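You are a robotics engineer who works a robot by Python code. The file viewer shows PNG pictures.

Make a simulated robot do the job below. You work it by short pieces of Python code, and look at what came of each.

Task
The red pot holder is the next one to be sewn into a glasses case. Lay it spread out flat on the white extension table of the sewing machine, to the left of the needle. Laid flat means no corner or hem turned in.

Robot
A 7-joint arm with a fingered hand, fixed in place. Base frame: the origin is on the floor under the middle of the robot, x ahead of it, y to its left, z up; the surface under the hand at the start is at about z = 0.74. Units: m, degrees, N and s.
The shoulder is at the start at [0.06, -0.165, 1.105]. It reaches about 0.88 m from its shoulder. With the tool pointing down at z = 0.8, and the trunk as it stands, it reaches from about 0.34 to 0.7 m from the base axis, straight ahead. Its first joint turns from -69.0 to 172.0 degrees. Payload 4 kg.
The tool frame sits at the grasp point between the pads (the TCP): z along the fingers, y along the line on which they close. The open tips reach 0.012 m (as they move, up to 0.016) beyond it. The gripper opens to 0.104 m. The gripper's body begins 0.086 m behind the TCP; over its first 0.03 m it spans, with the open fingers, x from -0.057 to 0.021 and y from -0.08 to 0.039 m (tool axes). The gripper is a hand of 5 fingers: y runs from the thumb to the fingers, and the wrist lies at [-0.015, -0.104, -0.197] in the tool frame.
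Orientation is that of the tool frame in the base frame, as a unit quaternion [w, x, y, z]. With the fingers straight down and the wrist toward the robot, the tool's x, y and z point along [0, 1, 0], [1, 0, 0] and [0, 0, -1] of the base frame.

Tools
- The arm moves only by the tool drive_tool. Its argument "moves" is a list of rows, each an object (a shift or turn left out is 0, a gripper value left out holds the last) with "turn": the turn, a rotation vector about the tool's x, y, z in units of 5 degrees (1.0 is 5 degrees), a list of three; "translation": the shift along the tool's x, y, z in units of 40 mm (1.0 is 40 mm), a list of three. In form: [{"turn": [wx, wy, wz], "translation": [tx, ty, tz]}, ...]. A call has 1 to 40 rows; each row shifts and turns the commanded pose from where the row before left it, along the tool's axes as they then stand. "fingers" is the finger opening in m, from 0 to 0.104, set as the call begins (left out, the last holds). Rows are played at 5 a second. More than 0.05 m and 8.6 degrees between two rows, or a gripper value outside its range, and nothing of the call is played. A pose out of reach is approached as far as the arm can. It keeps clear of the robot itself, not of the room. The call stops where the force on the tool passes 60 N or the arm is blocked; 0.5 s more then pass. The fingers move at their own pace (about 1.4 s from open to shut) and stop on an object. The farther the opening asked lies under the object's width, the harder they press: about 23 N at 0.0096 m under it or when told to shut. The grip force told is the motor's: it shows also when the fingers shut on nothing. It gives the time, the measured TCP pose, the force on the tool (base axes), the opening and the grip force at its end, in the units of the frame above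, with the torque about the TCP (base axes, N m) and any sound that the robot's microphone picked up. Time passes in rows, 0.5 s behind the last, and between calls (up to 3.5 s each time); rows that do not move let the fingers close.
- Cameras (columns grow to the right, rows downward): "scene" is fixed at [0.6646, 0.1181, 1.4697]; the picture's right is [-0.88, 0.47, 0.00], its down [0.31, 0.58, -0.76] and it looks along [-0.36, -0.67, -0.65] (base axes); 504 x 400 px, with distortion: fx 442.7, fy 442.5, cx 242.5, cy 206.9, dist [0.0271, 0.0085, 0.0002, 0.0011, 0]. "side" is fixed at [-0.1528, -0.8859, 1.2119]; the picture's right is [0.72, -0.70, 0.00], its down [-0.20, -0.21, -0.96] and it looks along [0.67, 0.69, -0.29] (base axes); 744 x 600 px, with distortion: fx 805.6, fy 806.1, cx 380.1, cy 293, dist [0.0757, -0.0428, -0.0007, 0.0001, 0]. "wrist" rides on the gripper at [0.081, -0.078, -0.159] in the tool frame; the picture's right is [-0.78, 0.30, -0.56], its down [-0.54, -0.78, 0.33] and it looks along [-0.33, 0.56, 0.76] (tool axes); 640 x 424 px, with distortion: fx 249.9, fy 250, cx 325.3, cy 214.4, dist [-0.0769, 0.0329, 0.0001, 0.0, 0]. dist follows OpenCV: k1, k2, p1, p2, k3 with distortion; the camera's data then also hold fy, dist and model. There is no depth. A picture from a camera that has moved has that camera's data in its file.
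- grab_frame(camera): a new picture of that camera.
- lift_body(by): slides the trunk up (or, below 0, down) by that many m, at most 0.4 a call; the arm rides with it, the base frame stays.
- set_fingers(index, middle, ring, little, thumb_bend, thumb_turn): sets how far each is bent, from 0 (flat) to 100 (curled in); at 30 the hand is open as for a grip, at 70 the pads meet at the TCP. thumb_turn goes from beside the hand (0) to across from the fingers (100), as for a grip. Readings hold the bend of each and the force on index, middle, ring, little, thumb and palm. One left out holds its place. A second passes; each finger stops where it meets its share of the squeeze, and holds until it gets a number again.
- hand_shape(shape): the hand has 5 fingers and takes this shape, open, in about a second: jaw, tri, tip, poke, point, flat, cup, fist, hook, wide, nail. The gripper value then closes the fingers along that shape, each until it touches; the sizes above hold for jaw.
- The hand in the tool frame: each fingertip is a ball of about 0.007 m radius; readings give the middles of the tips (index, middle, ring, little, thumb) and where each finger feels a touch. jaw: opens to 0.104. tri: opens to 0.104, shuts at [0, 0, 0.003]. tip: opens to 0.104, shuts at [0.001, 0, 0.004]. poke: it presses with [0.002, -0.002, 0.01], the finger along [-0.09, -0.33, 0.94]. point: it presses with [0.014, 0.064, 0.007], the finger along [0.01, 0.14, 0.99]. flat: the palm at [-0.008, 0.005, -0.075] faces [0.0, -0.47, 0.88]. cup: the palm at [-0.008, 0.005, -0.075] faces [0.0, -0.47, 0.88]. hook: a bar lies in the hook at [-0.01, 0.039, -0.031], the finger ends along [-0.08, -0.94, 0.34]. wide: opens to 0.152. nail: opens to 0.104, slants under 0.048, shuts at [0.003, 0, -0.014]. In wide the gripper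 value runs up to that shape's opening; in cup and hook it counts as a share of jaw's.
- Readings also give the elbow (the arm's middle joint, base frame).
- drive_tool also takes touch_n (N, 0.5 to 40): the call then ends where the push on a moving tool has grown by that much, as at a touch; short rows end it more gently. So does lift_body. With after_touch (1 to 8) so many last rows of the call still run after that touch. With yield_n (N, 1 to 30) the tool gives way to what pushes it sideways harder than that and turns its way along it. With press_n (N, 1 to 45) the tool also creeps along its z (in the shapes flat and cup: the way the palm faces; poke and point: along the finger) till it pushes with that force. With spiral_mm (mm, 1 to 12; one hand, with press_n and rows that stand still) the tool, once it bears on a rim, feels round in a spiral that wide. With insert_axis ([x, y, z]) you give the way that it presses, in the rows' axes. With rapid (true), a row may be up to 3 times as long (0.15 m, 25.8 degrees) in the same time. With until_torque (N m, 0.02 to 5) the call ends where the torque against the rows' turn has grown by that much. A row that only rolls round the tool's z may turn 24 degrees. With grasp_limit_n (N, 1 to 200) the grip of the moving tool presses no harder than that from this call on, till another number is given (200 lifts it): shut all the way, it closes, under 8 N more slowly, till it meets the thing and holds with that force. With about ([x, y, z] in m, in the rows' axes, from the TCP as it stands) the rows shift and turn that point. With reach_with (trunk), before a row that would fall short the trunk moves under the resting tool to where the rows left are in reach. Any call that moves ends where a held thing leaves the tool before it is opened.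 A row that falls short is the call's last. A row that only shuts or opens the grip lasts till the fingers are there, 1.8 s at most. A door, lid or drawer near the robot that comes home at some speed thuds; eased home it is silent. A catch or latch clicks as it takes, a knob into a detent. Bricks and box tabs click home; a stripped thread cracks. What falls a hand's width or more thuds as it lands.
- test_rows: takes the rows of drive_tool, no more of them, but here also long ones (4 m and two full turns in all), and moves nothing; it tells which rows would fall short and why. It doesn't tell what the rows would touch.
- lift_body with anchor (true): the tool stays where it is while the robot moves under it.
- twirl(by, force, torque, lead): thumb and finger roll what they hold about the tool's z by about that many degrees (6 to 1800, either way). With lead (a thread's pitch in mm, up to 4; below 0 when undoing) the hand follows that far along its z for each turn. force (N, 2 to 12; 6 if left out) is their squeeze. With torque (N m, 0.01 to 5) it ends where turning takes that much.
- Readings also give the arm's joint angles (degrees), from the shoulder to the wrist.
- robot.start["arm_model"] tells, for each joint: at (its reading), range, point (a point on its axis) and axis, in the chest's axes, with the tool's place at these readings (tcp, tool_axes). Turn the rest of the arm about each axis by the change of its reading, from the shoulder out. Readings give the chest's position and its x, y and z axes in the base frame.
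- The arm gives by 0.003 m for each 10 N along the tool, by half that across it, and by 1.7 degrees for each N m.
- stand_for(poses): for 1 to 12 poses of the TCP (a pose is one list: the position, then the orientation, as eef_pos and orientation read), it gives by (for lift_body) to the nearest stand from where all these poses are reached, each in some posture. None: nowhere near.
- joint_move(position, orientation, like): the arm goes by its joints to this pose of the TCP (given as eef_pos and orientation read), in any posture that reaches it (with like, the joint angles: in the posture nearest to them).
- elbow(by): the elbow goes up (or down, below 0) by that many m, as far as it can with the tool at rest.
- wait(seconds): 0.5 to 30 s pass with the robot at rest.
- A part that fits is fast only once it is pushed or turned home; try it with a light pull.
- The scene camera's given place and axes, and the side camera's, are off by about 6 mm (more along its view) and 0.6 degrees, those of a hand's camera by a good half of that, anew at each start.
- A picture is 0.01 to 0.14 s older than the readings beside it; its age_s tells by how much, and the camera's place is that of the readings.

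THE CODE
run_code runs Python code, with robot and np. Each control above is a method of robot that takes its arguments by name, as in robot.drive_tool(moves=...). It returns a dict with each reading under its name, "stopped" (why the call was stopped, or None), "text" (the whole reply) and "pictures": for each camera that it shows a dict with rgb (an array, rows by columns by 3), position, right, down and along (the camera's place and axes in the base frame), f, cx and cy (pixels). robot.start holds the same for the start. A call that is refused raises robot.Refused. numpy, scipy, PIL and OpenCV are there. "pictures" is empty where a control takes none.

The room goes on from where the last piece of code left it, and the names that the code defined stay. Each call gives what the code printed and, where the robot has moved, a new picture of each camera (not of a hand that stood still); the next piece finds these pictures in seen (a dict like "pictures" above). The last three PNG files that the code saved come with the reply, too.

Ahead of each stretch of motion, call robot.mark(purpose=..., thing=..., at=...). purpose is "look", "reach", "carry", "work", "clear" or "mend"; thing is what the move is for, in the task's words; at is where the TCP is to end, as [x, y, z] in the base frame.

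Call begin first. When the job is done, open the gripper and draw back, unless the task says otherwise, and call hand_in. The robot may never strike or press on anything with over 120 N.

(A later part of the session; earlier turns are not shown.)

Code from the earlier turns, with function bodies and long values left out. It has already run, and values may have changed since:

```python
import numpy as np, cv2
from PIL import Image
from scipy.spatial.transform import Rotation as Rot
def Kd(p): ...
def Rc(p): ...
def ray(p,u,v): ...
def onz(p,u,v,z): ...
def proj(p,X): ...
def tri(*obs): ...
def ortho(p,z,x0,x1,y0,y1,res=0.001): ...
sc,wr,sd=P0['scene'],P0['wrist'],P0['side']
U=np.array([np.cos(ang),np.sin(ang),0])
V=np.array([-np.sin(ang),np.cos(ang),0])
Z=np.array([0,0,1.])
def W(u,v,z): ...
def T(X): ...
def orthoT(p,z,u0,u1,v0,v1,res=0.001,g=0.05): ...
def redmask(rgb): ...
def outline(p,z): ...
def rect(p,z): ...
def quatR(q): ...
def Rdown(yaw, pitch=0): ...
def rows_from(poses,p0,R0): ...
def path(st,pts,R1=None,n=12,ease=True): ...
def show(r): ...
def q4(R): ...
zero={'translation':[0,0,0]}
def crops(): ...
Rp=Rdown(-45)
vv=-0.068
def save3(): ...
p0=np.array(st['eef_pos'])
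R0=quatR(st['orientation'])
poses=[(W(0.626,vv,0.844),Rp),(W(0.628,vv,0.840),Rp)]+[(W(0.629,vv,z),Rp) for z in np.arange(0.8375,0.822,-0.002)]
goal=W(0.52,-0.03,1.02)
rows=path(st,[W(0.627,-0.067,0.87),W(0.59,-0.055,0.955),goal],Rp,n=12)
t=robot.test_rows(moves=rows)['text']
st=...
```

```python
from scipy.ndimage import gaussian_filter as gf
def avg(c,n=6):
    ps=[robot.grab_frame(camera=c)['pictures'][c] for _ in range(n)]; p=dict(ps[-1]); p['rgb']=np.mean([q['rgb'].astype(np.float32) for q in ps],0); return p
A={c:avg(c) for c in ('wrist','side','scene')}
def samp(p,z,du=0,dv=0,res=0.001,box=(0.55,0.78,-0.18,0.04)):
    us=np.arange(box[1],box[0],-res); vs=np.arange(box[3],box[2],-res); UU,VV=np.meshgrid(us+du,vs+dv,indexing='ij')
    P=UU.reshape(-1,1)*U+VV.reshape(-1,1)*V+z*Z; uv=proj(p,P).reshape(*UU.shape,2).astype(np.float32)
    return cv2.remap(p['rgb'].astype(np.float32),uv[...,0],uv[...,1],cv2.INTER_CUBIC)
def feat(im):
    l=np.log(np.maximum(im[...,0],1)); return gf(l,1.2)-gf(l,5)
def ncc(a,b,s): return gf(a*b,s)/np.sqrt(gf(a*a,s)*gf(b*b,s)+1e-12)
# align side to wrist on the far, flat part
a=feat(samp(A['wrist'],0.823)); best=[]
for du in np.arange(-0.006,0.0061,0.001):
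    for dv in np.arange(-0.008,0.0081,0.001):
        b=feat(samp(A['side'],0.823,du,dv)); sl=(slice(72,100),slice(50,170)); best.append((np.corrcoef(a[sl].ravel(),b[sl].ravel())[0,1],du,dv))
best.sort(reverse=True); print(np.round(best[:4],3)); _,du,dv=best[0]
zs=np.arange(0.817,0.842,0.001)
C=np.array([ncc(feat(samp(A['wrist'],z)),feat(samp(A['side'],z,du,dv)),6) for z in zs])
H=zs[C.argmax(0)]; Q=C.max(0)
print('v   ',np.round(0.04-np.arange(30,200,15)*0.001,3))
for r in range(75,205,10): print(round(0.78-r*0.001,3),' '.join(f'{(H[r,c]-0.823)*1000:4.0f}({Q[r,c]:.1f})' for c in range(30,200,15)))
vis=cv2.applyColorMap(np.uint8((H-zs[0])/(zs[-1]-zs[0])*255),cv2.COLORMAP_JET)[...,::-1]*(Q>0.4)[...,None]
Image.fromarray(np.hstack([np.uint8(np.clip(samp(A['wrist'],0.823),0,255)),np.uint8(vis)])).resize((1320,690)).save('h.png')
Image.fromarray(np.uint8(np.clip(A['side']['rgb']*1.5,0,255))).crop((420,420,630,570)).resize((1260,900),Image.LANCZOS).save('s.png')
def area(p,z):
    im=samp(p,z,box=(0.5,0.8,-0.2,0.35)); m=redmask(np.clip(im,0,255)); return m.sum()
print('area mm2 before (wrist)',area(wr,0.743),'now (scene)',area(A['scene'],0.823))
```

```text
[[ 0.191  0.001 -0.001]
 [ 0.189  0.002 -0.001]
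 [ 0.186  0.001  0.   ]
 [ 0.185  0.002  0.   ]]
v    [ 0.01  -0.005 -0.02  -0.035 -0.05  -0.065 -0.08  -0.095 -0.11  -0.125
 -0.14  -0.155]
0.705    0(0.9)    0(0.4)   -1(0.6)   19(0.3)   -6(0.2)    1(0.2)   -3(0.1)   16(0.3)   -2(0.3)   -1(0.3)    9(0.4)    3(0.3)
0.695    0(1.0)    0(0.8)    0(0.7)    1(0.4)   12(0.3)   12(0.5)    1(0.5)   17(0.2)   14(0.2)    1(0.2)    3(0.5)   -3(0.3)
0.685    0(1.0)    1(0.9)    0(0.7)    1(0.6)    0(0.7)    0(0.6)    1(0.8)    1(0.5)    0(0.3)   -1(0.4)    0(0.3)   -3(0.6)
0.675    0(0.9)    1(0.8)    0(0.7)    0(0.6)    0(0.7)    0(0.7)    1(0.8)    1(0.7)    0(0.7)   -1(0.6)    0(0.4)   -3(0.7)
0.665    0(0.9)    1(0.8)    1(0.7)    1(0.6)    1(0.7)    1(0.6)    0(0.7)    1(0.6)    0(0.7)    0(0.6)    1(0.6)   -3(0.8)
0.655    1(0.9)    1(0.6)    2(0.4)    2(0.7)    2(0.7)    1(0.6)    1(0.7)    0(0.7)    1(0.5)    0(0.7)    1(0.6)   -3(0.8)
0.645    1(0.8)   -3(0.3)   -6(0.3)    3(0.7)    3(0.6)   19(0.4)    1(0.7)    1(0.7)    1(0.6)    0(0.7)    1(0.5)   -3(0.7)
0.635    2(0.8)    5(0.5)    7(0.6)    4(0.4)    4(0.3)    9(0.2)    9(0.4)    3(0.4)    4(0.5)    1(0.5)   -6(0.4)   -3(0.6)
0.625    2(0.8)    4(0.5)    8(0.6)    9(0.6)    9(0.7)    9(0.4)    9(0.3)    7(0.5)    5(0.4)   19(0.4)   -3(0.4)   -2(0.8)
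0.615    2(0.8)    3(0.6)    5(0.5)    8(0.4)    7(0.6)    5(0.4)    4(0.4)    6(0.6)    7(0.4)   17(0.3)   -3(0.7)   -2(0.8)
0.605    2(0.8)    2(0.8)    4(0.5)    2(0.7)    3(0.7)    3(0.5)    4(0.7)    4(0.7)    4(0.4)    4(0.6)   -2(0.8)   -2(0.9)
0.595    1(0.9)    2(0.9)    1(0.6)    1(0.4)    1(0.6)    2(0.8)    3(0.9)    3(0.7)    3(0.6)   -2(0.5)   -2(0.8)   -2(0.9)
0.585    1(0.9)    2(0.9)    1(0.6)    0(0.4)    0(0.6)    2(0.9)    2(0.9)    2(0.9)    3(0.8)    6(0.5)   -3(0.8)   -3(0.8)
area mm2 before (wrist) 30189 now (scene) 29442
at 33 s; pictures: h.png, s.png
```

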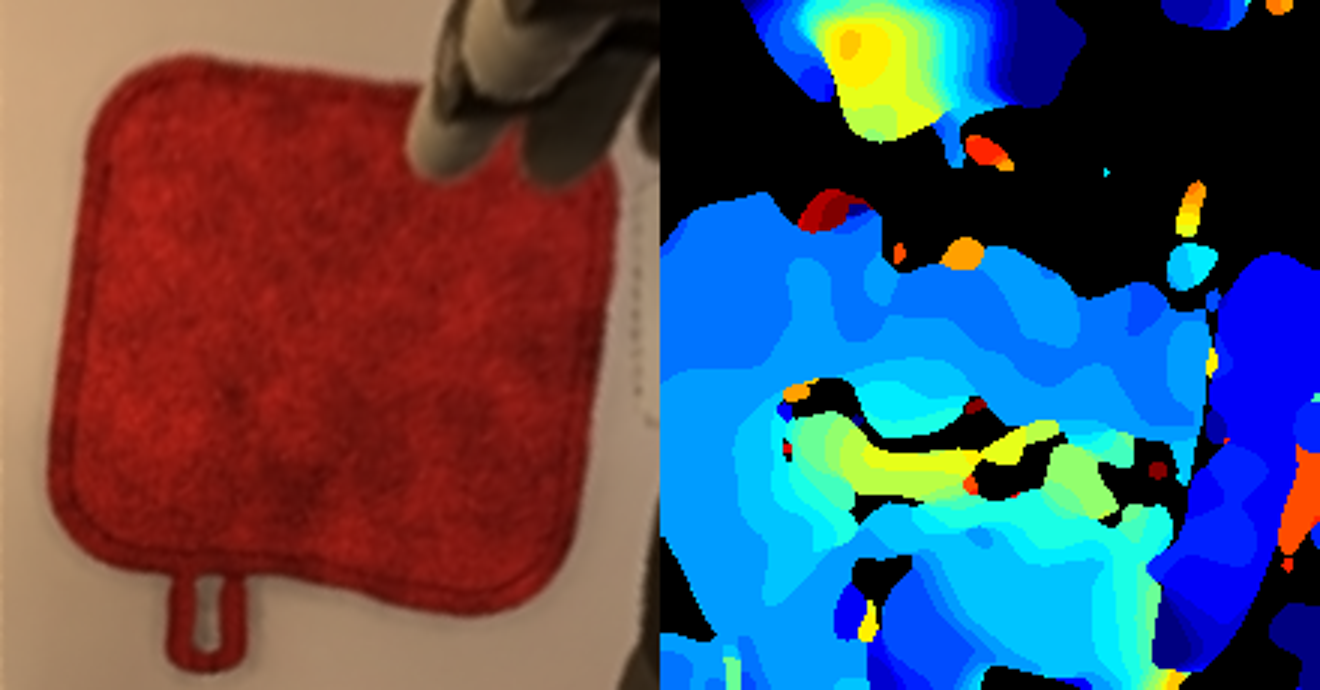

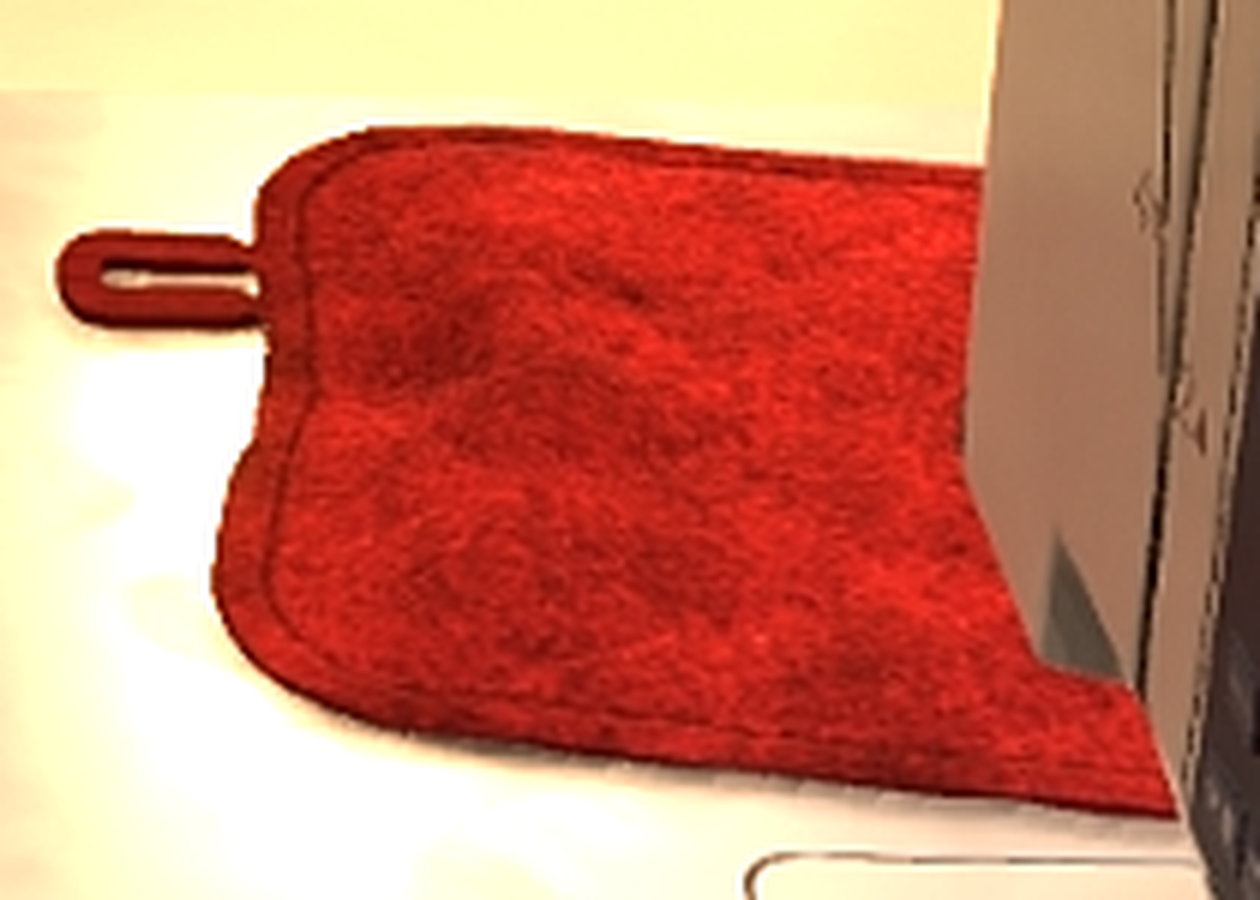

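```python
Rs=Rdown(-51)
goal=W(0.629,-0.060,0.839)
rows=path(st,[W(0.59,-0.05,0.94),W(0.626,-0.059,0.868),goal],Rs,n=13)
t=robot.test_rows(moves=rows+[{'translation':[0,0,0.25]}])['text']; print(t)
if t.startswith('every row'):
    robot.mark(purpose='reach',thing='red pot holder',at=[float(x) for x in W(0.629,-0.060,0.834)])
    st=robot.drive_tool(moves=rows,fingers=0.044); show(st)
    robot.mark(purpose='work',thing='red pot holder',at=[float(x) for x in W(0.629,-0.060,0.833)])
    st=robot.drive_tool(moves=[zero]*3,press_n=4); show(st)
    if st['ft_force'][2]>2:
        st=robot.drive_tool(moves=[zero]*4,press_n=4,fingers=0.060); show(st)
    g=save3()
```

```text
every row is in reach
fingertips at the last pose, as now bent (base frame): [[0.444, -0.528, 0.827], [0.431, -0.539, 0.825], [0.418, -0.549, 0.828], [0.404, -0.558, 0.848], [0.365, -0.44, 0.828]]
{'stopped': None, 'eef_pos': [0.4021, -0.487, 0.8381], 'orientation': [-0.002, 0.942, 0.334, 0.002], 'ft_force': [-0.8, -0.5, -0.3], 'torque': [0.03, -0.02, 0.01], 'opening': 0.0441, 'finger_force': 0.1, 'finger forces': [0.0, 0.1, 0.0, 0.0, 0.1, 0.0], 'fingertips': [[0.0056, 0.0285, 0.0031], [-0.0107, 0.0301, 0.0042], [-0.0265, 0.0285, 0.0], [-0.0429, 0.0311, -0.0125], [-0.0004, -0.0308, 0.0025]], 'bend': [53.0, 53.0, 53.0, 53.0, 52.0, 100.0], 'joint angles': [28.5, 108.0, -41.9, 120.9, 58.5, -63.4, 85.7], 'elbow': [0.0291, -0.4923, 1.1341]}
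desk frame [ 0.6287 -0.06    0.8381]
{'stopped': None, 'eef_pos': [0.403, -0.4864, 0.8339], 'orientation': [-0.001, 0.942, 0.335, 0.003], 'ft_force': [0.6, 0.8, 2.7], 'torque': [-0.03, -0.01, 0.0], 'opening': 0.0441, 'finger_force': 0.0, 'finger forces': [0.0, 0.0, 0.1, 0.1, 0.0, 0.0], 'fingertips': [[0.0056, 0.0285, 0.0031], [-0.0107, 0.0301, 0.0042], [-0.0265, 0.0285, 0.0], [-0.0429, 0.0311, -0.0125], [-0.0004, -0.0308, 0.0025]], 'bend': [53.0, 53.0, 53.0, 53.0, 52.0, 100.0], 'joint angles': [28.3, 107.6, -42.3, 120.8, 57.6, -63.2, 86.2], 'elbow': [0.0295, -0.4928, 1.131]}
desk frame [ 0.6289 -0.059   0.8339]
{'stopped': None, 'eef_pos': [0.4036, -0.4873, 0.8322], 'orientation': [0.0, 0.943, 0.334, 0.003], 'ft_force': [0.5, 0.2, 3.6], 'torque': [-0.03, -0.06, 0.05], 'opening': 0.0484, 'finger_force': 1.8, 'finger forces': [0.1, 0.0, 0.0, 0.0, 0.1, 0.0], 'fingertips': [[0.0058, 0.034, 0.0043], [-0.0107, 0.0342, 0.0023], [-0.027, 0.031, 0.0011], [-0.0414, 0.0314, -0.0116], [0.0001, -0.026, 0.0018]], 'bend': [50.0, 49.0, 52.0, 53.0, 55.0, 100.0], 'joint angles': [28.2, 107.4, -42.4, 120.9, 57.1, -63.3, 86.6], 'elbow': [0.0303, -0.4946, 1.1342]}
desk frame [ 0.63   -0.0592  0.8322]
at 41 s; pictures: scene, wrist, side, w.png, s.png, c.png
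```

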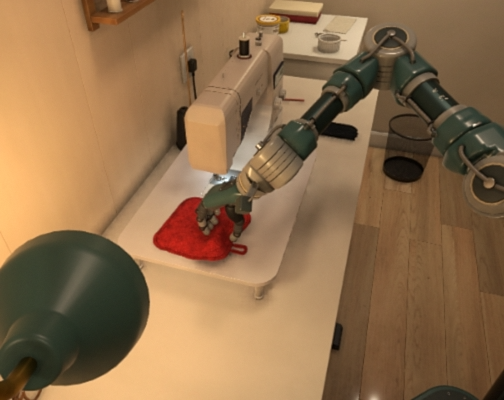

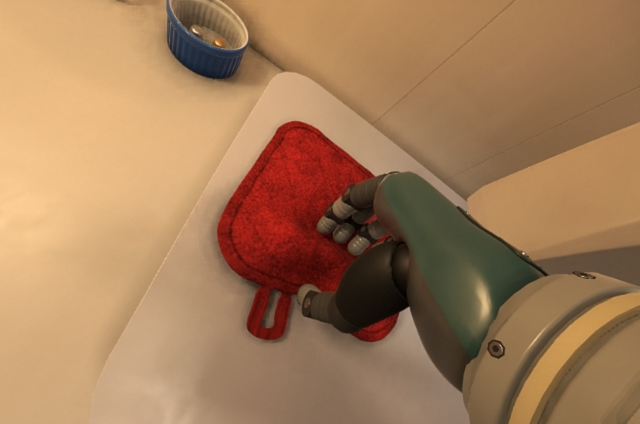

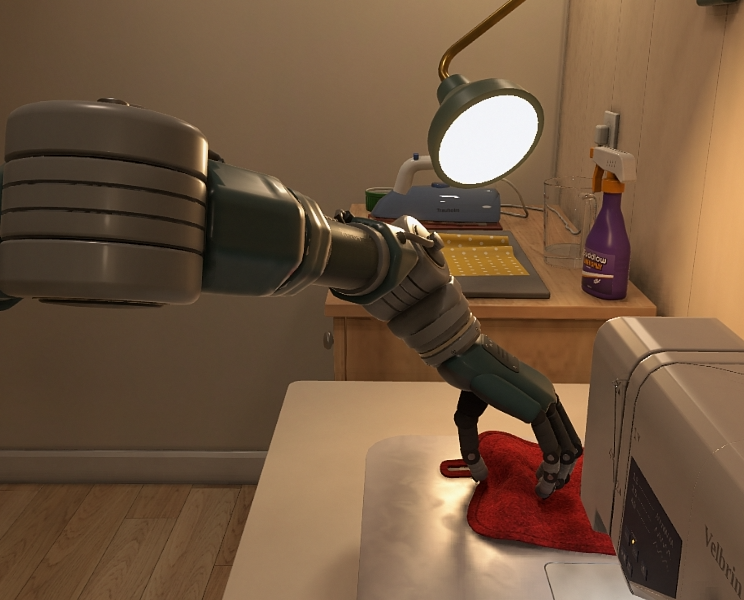

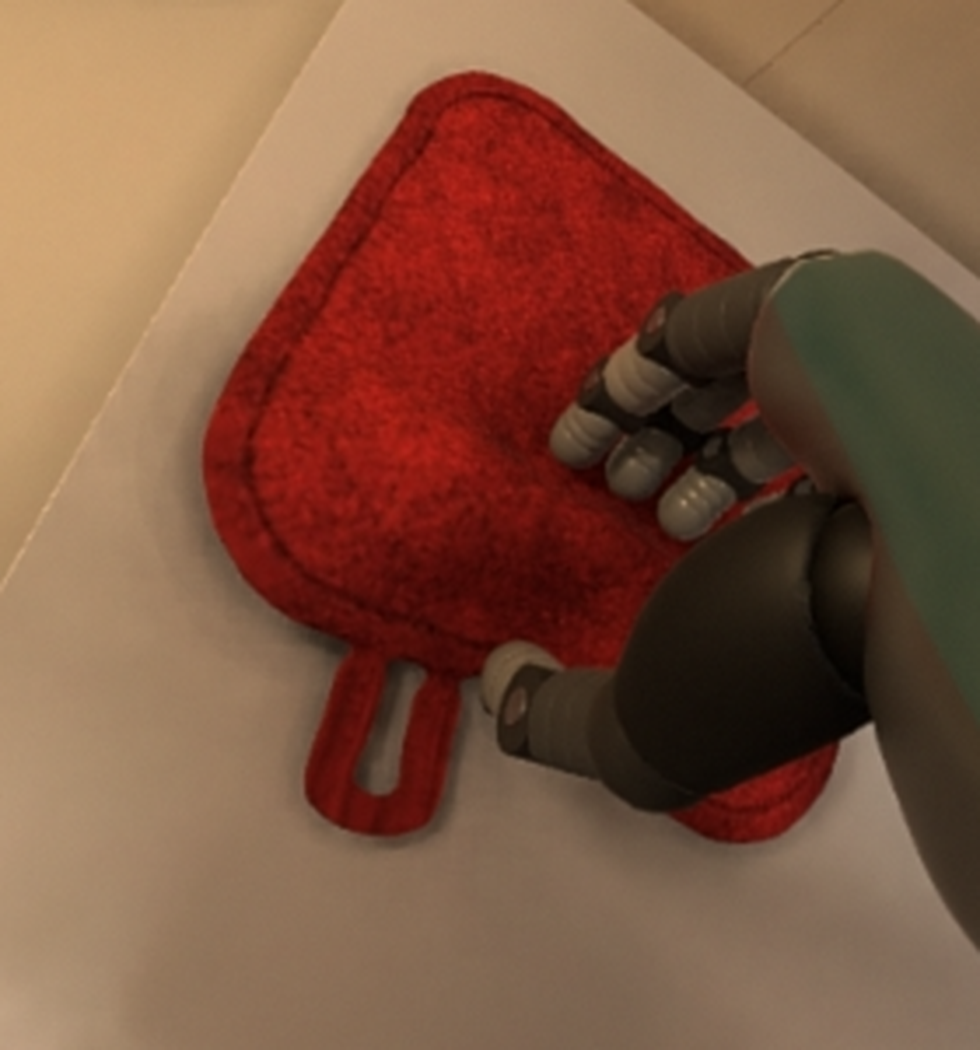

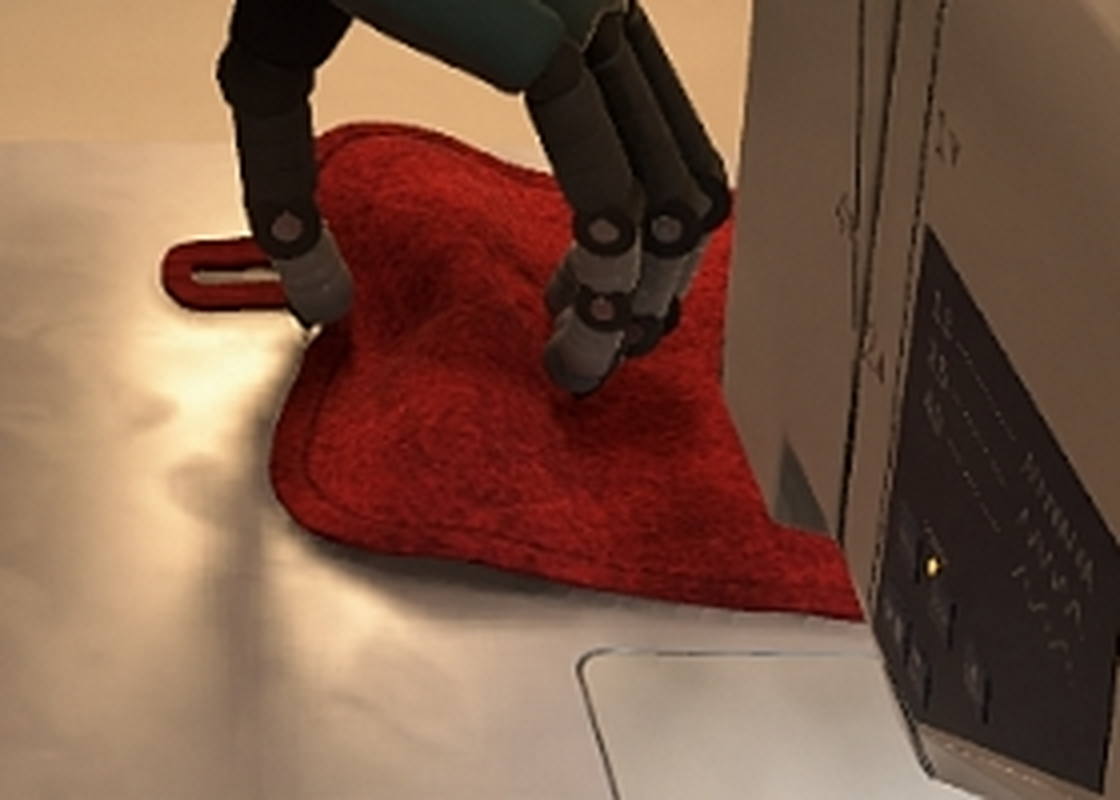

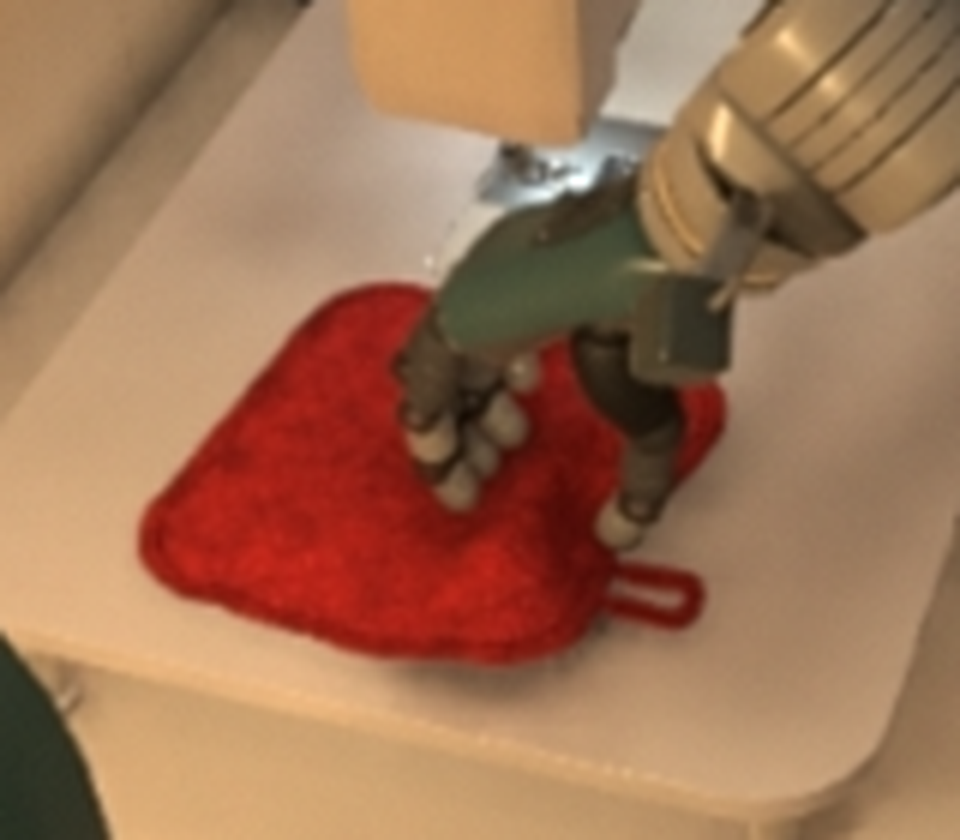

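```python
print(st['text'])
st=robot.wait(seconds=1.0); show(st); print(st['text']); g=save3()
```

```text
t: 40.6
eef_pos: [0.4036, -0.4873, 0.8322]
orientation: [0.0, 0.943, 0.334, 0.003]
ft_force: [0.5, 0.2, 3.6]
mean force: [0.15, -0.1, 3.57]
torque: [-0.03, -0.06, 0.05]
opening: 0.0484
finger_force: 1.8
shape: jaw
bend: [50.0, 49.0, 52.0, 53.0, 55.0, 100.0]
finger forces: [0.1, 0.0, 0.0, 0.0, 0.1, 0.0]
fingertips: [[0.0058, 0.034, 0.0043], [-0.0107, 0.0342, 0.0023], [-0.027, 0.031, 0.0011], [-0.0414, 0.0314, -0.0116], [0.0001, -0.026, 0.0018]]
joint angles: [28.2, 107.4, -42.4, 120.9, 57.1, -63.3, 86.6]
elbow: [0.0303, -0.4946, 1.1342]
joints allow a turn about the tool's z of: [50.0, -40.0]
trunk travel left (down, up): [-0.542, 0.368]
chest position: [0.0002, -0.0032, 1.0474]
chest axes: [[1.0, 0.0, -0.0006], [0.0, 1.0, 0.0037], [0.0006, -0.0037, 1.0]]
{'stopped': None, 'eef_pos': [0.4027, -0.4852, 0.8337], 'orientation': [0.001, 0.943, 0.334, 0.004], 'ft_force': [-0.9, 0.4, 5.3], 'torque': [-0.08, -0.08, -0.02], 'opening': 0.0462, 'finger_force': 0.7, 'finger forces': [0.0, 0.0, 0.1, 0.0, 0.0, 0.1], 'fingertips': [[0.0064, 0.032, 0.0048], [-0.0102, 0.0335, 0.0028], [-0.0267, 0.0279, -0.0002], [-0.0417, 0.0301, -0.012], [-0.0003, -0.0292, 0.0031]], 'bend': [50.0, 50.0, 54.0, 54.0, 54.0, 100.0], 'joint angles': [28.3, 107.4, -42.3, 120.8, 57.2, -63.2, 86.5], 'elbow': [0.0319, -0.4937, 1.1342]}
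desk frame [ 0.6278 -0.0583  0.8337]
t: 41.8
eef_pos: [0.4027, -0.4852, 0.8337]
orientation: [0.001, 0.943, 0.334, 0.004]
ft_force: [-0.9, 0.4, 5.3]
mean force: [0.73, -0.62, 4.28]
torque: [-0.08, -0.08, -0.02]
opening: 0.0462
finger_force: 0.7
shape: jaw
bend: [50.0, 50.0, 54.0, 54.0, 54.0, 100.0]
finger forces: [0.0, 0.0, 0.1, 0.0, 0.0, 0.1]
fingertips: [[0.0064, 0.032, 0.0048], [-0.0102, 0.0335, 0.0028], [-0.0267, 0.0279, -0.0002], [-0.0417, 0.0301, -0.012], [-0.0003, -0.0292, 0.0031]]
joint angles: [28.3, 107.4, -42.3, 120.8, 57.2, -63.2, 86.5]
elbow: [0.0319, -0.4937, 1.1342]
trunk travel left (down, up): [-0.542, 0.368]
chest position: [-0.0002, -0.0036, 1.0479]
chest axes: [[1.0, 0.0, -0.0004], [0.0, 1.0, 0.0035], [0.0004, -0.0035, 1.0]]
at 42 s; pictures: scene, wrist, side, w.png, s.png, c.png
```

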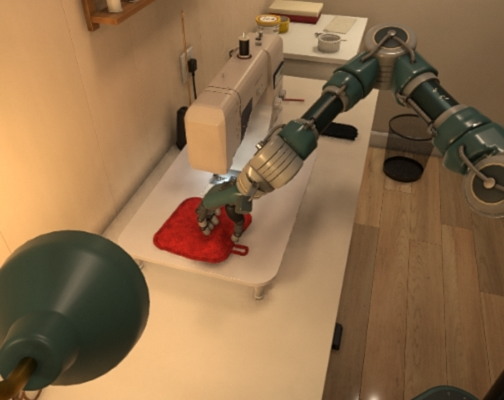

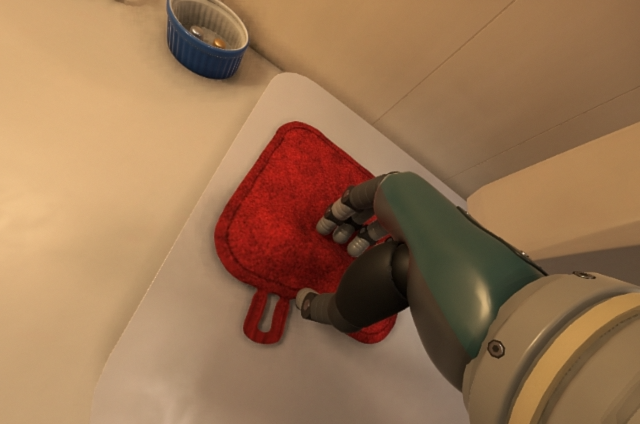

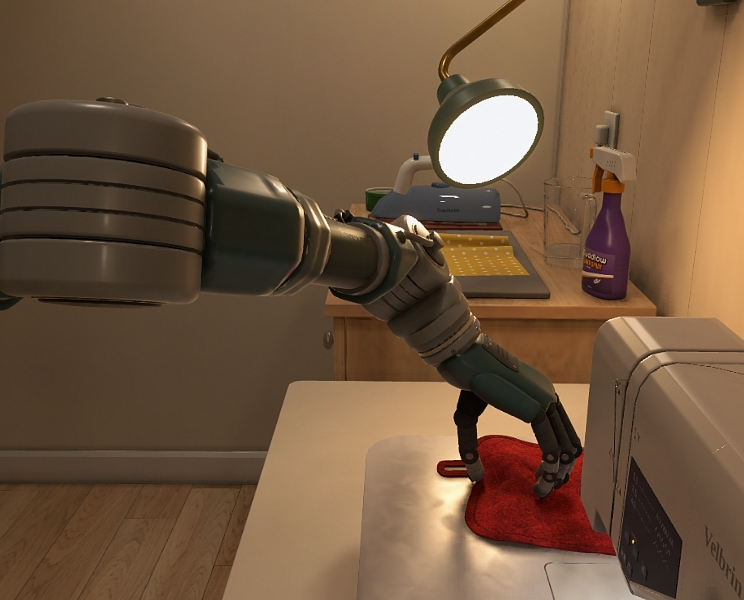

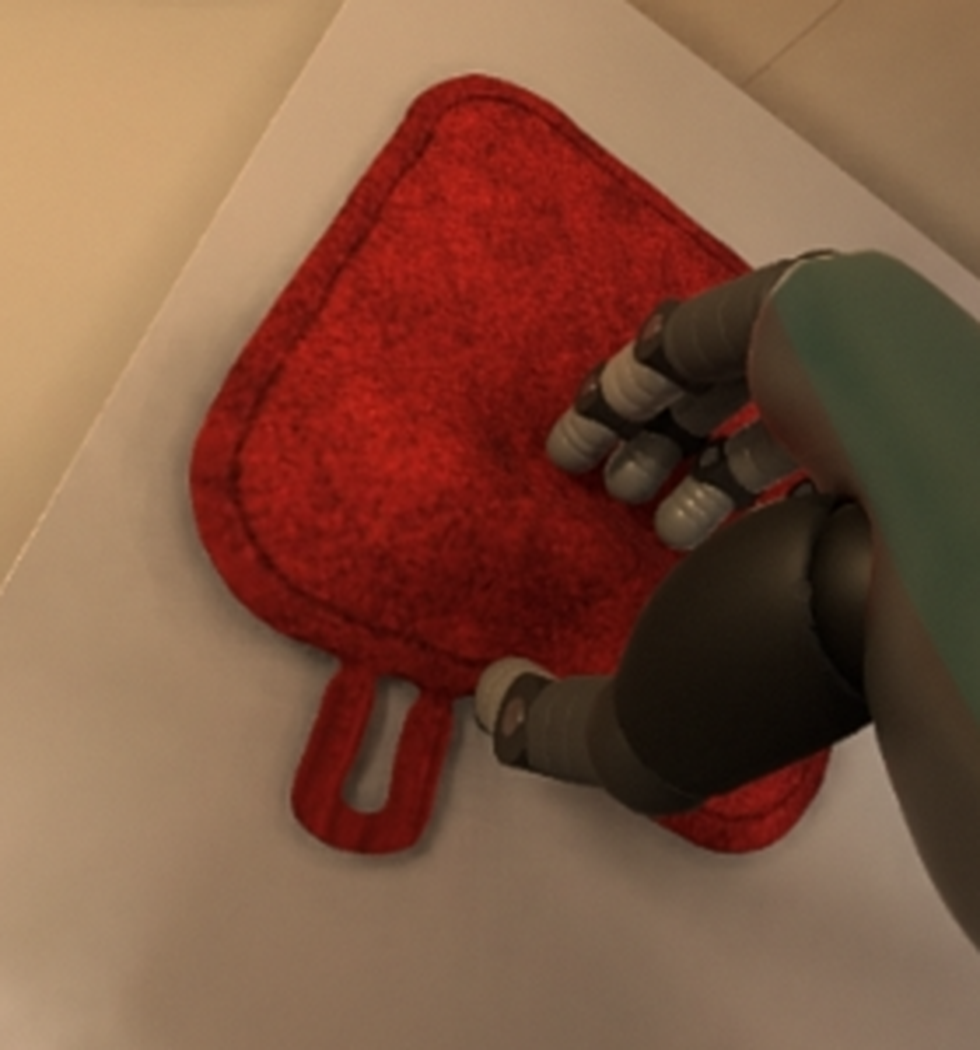

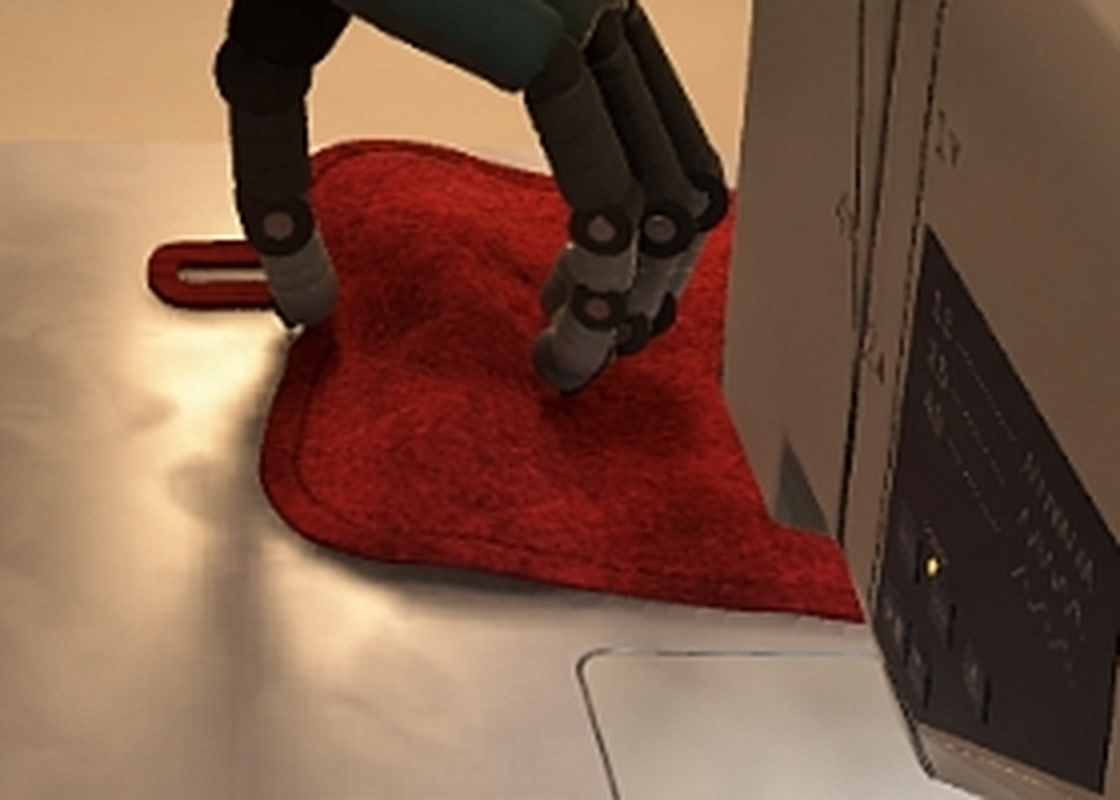

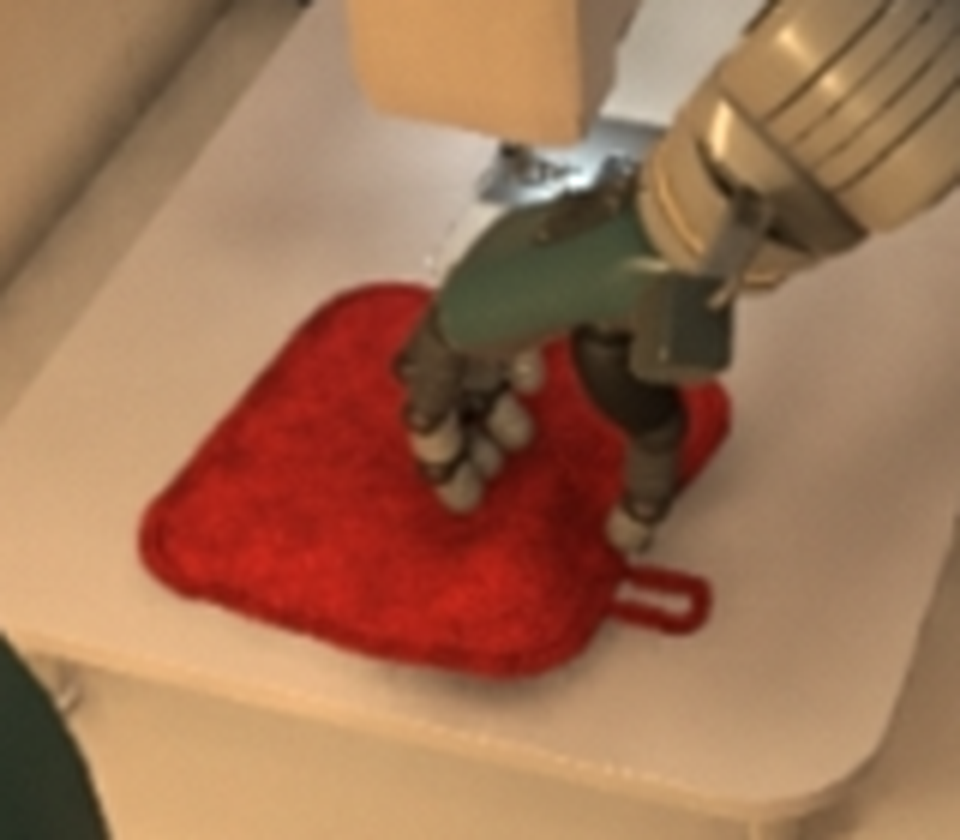

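```python
p0=np.array(st['eef_pos']);R0=quatR(st['orientation'])
th=np.array([0,-0.029,0.003]); tp=p0+R0.apply(th); back=-R0.apply([0,1,0]); back[2]=0; back/=np.linalg.norm(back)
poses=[]
for a,d in [(-2.5,0.0),(-5.5,0.001),(-7.5,0.004),(-8,0.008),(-8,0.012),(-8,0.016),(-8,0.020),(-8,0.022)]:
    Rr=R0*Rot.from_rotvec([np.radians(a),0,0]); poses.append((tp+back*d-Rr.apply(th),Rr))
rows=rows_from(poses,p0,R0); t=robot.test_rows(moves=rows)['text']; print(t)
if t.startswith('every row'):
    robot.mark(purpose='mend',thing='red pot holder',at=[float(x) for x in poses[-1][0]])
    st=robot.drive_tool(moves=rows,press_n=2.5); show(st); g=save3()
```

```text
every row is in reach
fingertips at the last pose, as now bent (base frame): [[0.413, -0.49, 0.835], [0.4, -0.501, 0.837], [0.384, -0.507, 0.839], [0.373, -0.517, 0.851], [0.37, -0.446, 0.828]]
{'stopped': None, 'eef_pos': [0.3886, -0.4678, 0.8378], 'orientation': [0.063, 0.941, 0.332, 0.025], 'ft_force': [-0.9, -1.1, 3.8], 'torque': [0.1, 0.15, 0.04], 'opening': 0.0609, 'finger_force': 0.2, 'finger forces': [0.1, 0.0, 0.1, 0.0, 0.0, 0.0], 'fingertips': [[0.0064, 0.0371, 0.0039], [-0.0106, 0.0363, 0.004], [-0.0271, 0.0375, -0.0004], [-0.0424, 0.0395, -0.0116], [0.0004, -0.0394, 0.0036]], 'bend': [47.0, 47.0, 47.0, 47.0, 46.0, 100.0], 'joint angles': [29.1, 110.2, -46.2, 130.3, 44.7, -65.6, 99.1], 'elbow': [0.019, -0.4892, 1.1444]}
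desk frame [ 0.6056 -0.056   0.8378]
at 44 s; pictures: scene, wrist, side, w.png, s.png, c.png
```

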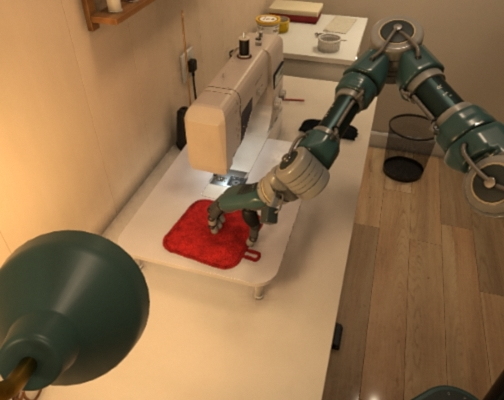

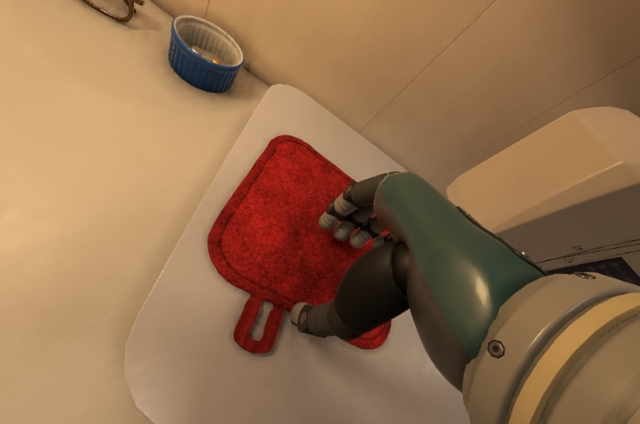

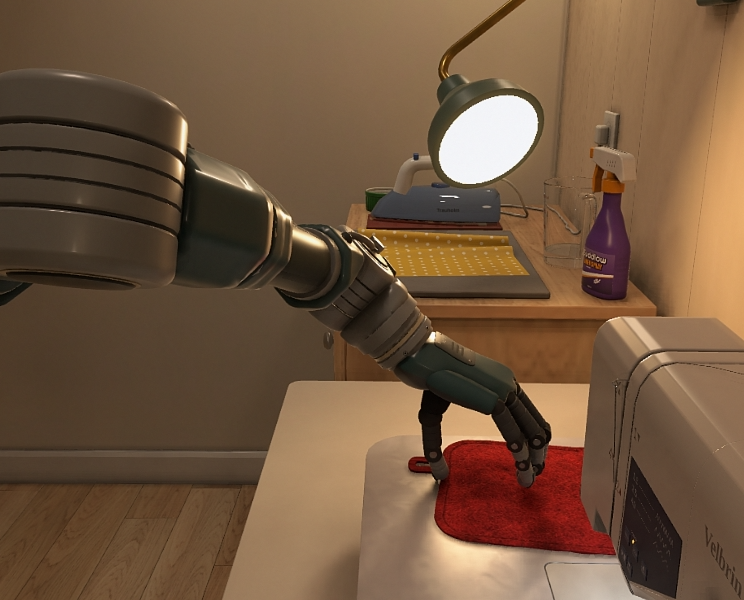

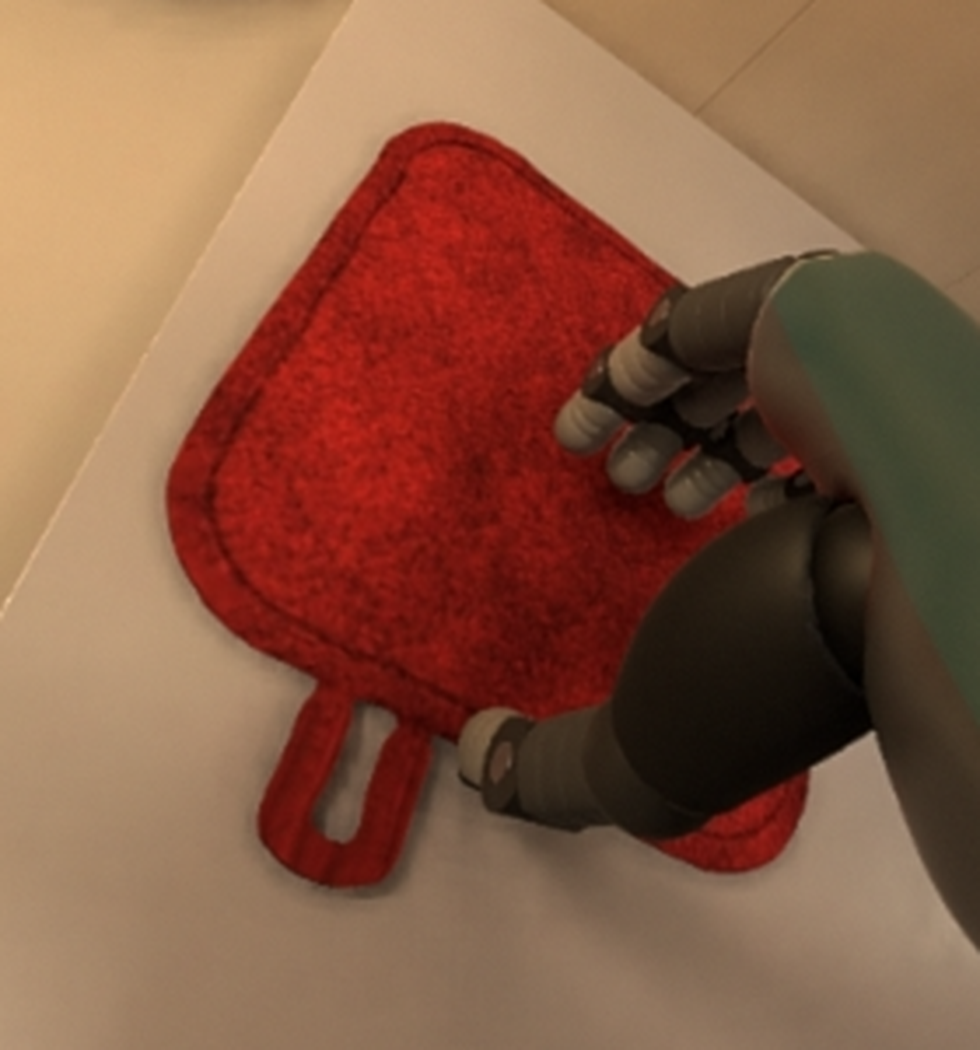

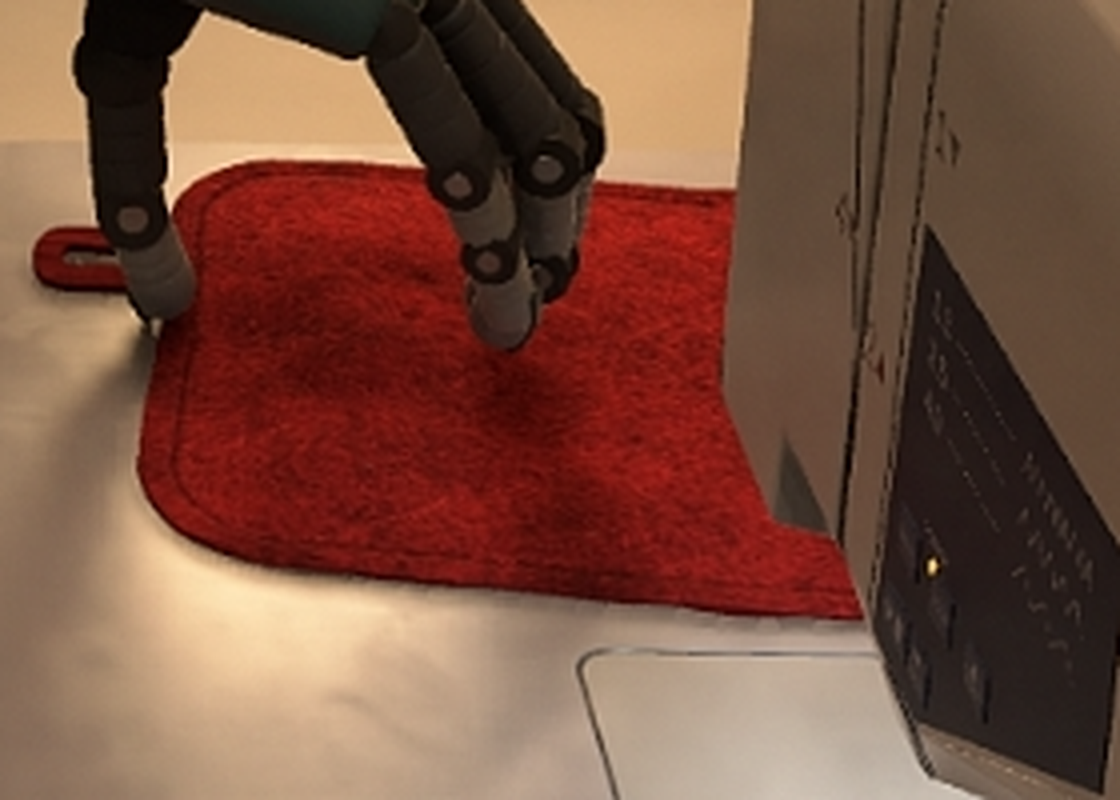

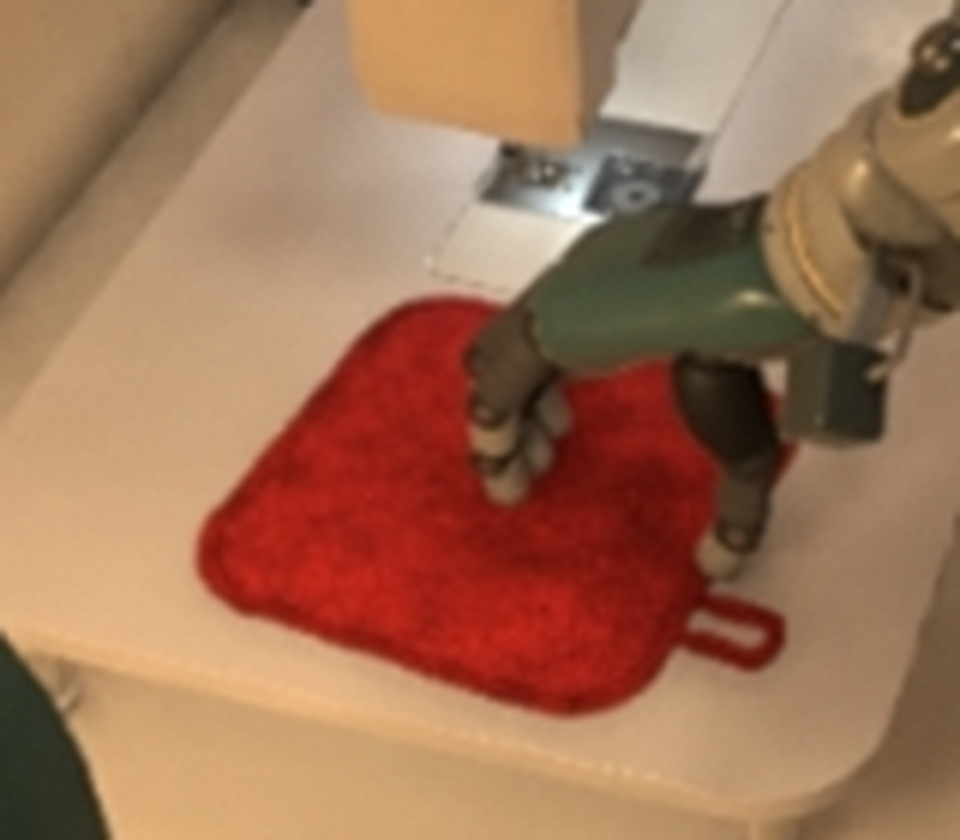

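```python
goal=W(0.52,-0.03,1.02); u0,v0,z0=T(st['eef_pos'])
rows=path(st,[W(u0-0.002,v0,z0+0.035),W(0.575,-0.048,0.955),goal],Rp,n=12)
t=robot.test_rows(moves=rows)['text']; print(t)
if t.startswith('every row'):
    robot.mark(purpose='clear',thing='red pot holder',at=[float(x) for x in goal])
    st=robot.drive_tool(moves=rows,fingers=0.104); show(st)
    A={c:avg(c) for c in ('wrist','side','scene')}
    box=(0.53,0.78,-0.18,0.04)
    C=np.array([ncc(feat(samp(A['wrist'],z,box=box)),feat(samp(A['side'],z,du,dv,box=box)),6) for z in zs])
    H=zs[C.argmax(0)]; Q=C.max(0)
    for r in range(85,215,10): print(round(0.78-r*0.001,3),' '.join(f'{(H[r,c]-0.823)*1000:4.0f}({Q[r,c]:.1f})' for c in range(30,200,15)))
    g={c:dict(A[c],rgb=np.uint8(A[c]['rgb'])) for c in A}
    Image.fromarray(np.hstack([orthoT(g[c],0.823,0.47,0.87,-0.28,0.08,res=0.0007) for c in ('wrist','scene','side')])).save('w.png')
    Image.fromarray(np.uint8(np.clip(A['side']['rgb']*1.3,0,255))).crop((390,420,630,570)).resize((1440,900),Image.LANCZOS).save('s.png')
    print(rect(g['scene'],0.823),rect(g['wrist'],0.823),'area',area(A['scene'],0.823))
```

```text
every row is in reach
fingertips at the last pose, as now bent (base frame): [[0.376, -0.411, 1.014], [0.364, -0.423, 1.014], [0.353, -0.434, 1.018], [0.343, -0.447, 1.03], [0.317, -0.361, 1.014]]
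{'stopped': None, 'eef_pos': [0.3435, -0.388, 1.0182], 'orientation': [0.006, 0.925, 0.38, 0.0], 'ft_force': [-0.4, -0.4, 0.1], 'torque': [-0.01, -0.01, -0.03], 'opening': 0.0973, 'finger_force': 0.0, 'finger forces': [0.0, 0.1, 0.0, 0.1, 0.1, 0.0], 'fingertips': [[0.006, 0.0591, 0.0034], [-0.0109, 0.0582, 0.0034], [-0.027, 0.0597, -0.0001], [-0.0423, 0.0554, -0.0186], [-0.0002, -0.0586, 0.0014]], 'bend': [30.0, 30.0, 30.0, 33.0, 35.0, 97.0], 'joint angles': [36.1, 123.8, -15.0, 132.4, 90.2, -78.9, 76.0], 'elbow': [-0.0314, -0.449, 1.2076]}
desk frame [ 0.5172 -0.0315  1.0182]
0.695    0(1.0)    0(0.9)    0(0.6)    0(0.4)    0(0.4)    9(0.3)   -1(0.3)   10(0.2)   14(0.5)   -3(0.5)    3(0.3)   12(0.2)
0.685    0(1.0)    0(0.9)    0(0.9)    0(0.8)    0(0.7)    1(0.7)    0(0.7)   -1(0.5)    0(0.3)   -1(0.6)   -1(0.5)   -4(0.4)
0.675    0(1.0)    0(0.9)    1(0.9)    1(0.9)    0(0.8)    0(0.9)    0(0.8)    0(0.8)    0(0.6)    0(0.8)   -1(0.8)   -3(0.7)
0.665    0(0.9)    0(0.9)    0(0.9)    1(0.8)    0(0.9)    0(0.9)    1(0.8)    0(0.9)    0(0.9)    0(0.9)   -1(0.8)   -3(0.7)
0.655    0(0.9)    1(0.9)    0(0.9)    0(0.8)    0(0.9)    0(0.9)    1(0.9)    0(0.9)    0(0.9)    0(0.8)   -1(0.6)   -3(0.8)
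0.645    1(0.9)    1(0.9)    0(0.9)    1(0.8)    1(0.9)    0(0.9)    0(0.8)    0(0.9)    0(0.9)    0(0.9)   -1(0.6)   -3(0.9)
0.635    1(0.9)    1(0.8)    1(0.8)    1(0.8)    1(0.9)    1(0.9)    0(0.8)    0(0.8)    0(0.8)    0(0.9)   -1(0.5)   -3(0.8)
0.625    1(0.9)    2(0.5)    2(0.6)    2(0.9)    2(0.8)    1(0.7)    0(0.8)    1(0.8)    0(0.8)    0(0.9)   -2(0.5)   -3(0.8)
0.615    1(0.8)    4(0.7)    5(0.7)    3(0.7)    3(0.6)   19(0.3)    1(0.5)    2(0.7)    2(0.7)    0(0.8)   -5(0.4)   -3(0.7)
0.605    2(0.8)    4(0.7)    5(0.8)    6(0.7)    5(0.7)    6(0.6)    6(0.6)    4(0.8)    3(0.6)    2(0.6)   -2(0.5)   -2(0.8)
0.595    2(0.8)    3(0.7)    4(0.7)    5(0.7)    5(0.8)    4(0.5)    5(0.5)    4(0.8)    4(0.7)    2(0.7)   -3(0.6)   -2(0.8)
0.585    1(0.9)    2(0.8)    3(0.7)    3(0.7)    3(0.8)    3(0.7)    2(0.8)    3(0.8)    3(0.6)    2(0.8)   -2(0.8)   -2(0.8)
0.575    1(0.9)    1(0.9)    1(0.7)    2(0.8)    2(0.9)    1(0.9)    2(0.9)    2(0.8)    1(0.8)    1(0.6)   -2(0.9)   -2(0.8)
((0.633545654296875, -0.06895330810546875), (175.14822387695312, 176.60931396484375), 82.50414276123047) ((0.64240087890625, -0.06661846923828126), (177.6442108154297, 177.9495849609375), 82.9834976196289) area 29836
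at 48 s; pictures: scene, wrist, side, w.png, s.png
```

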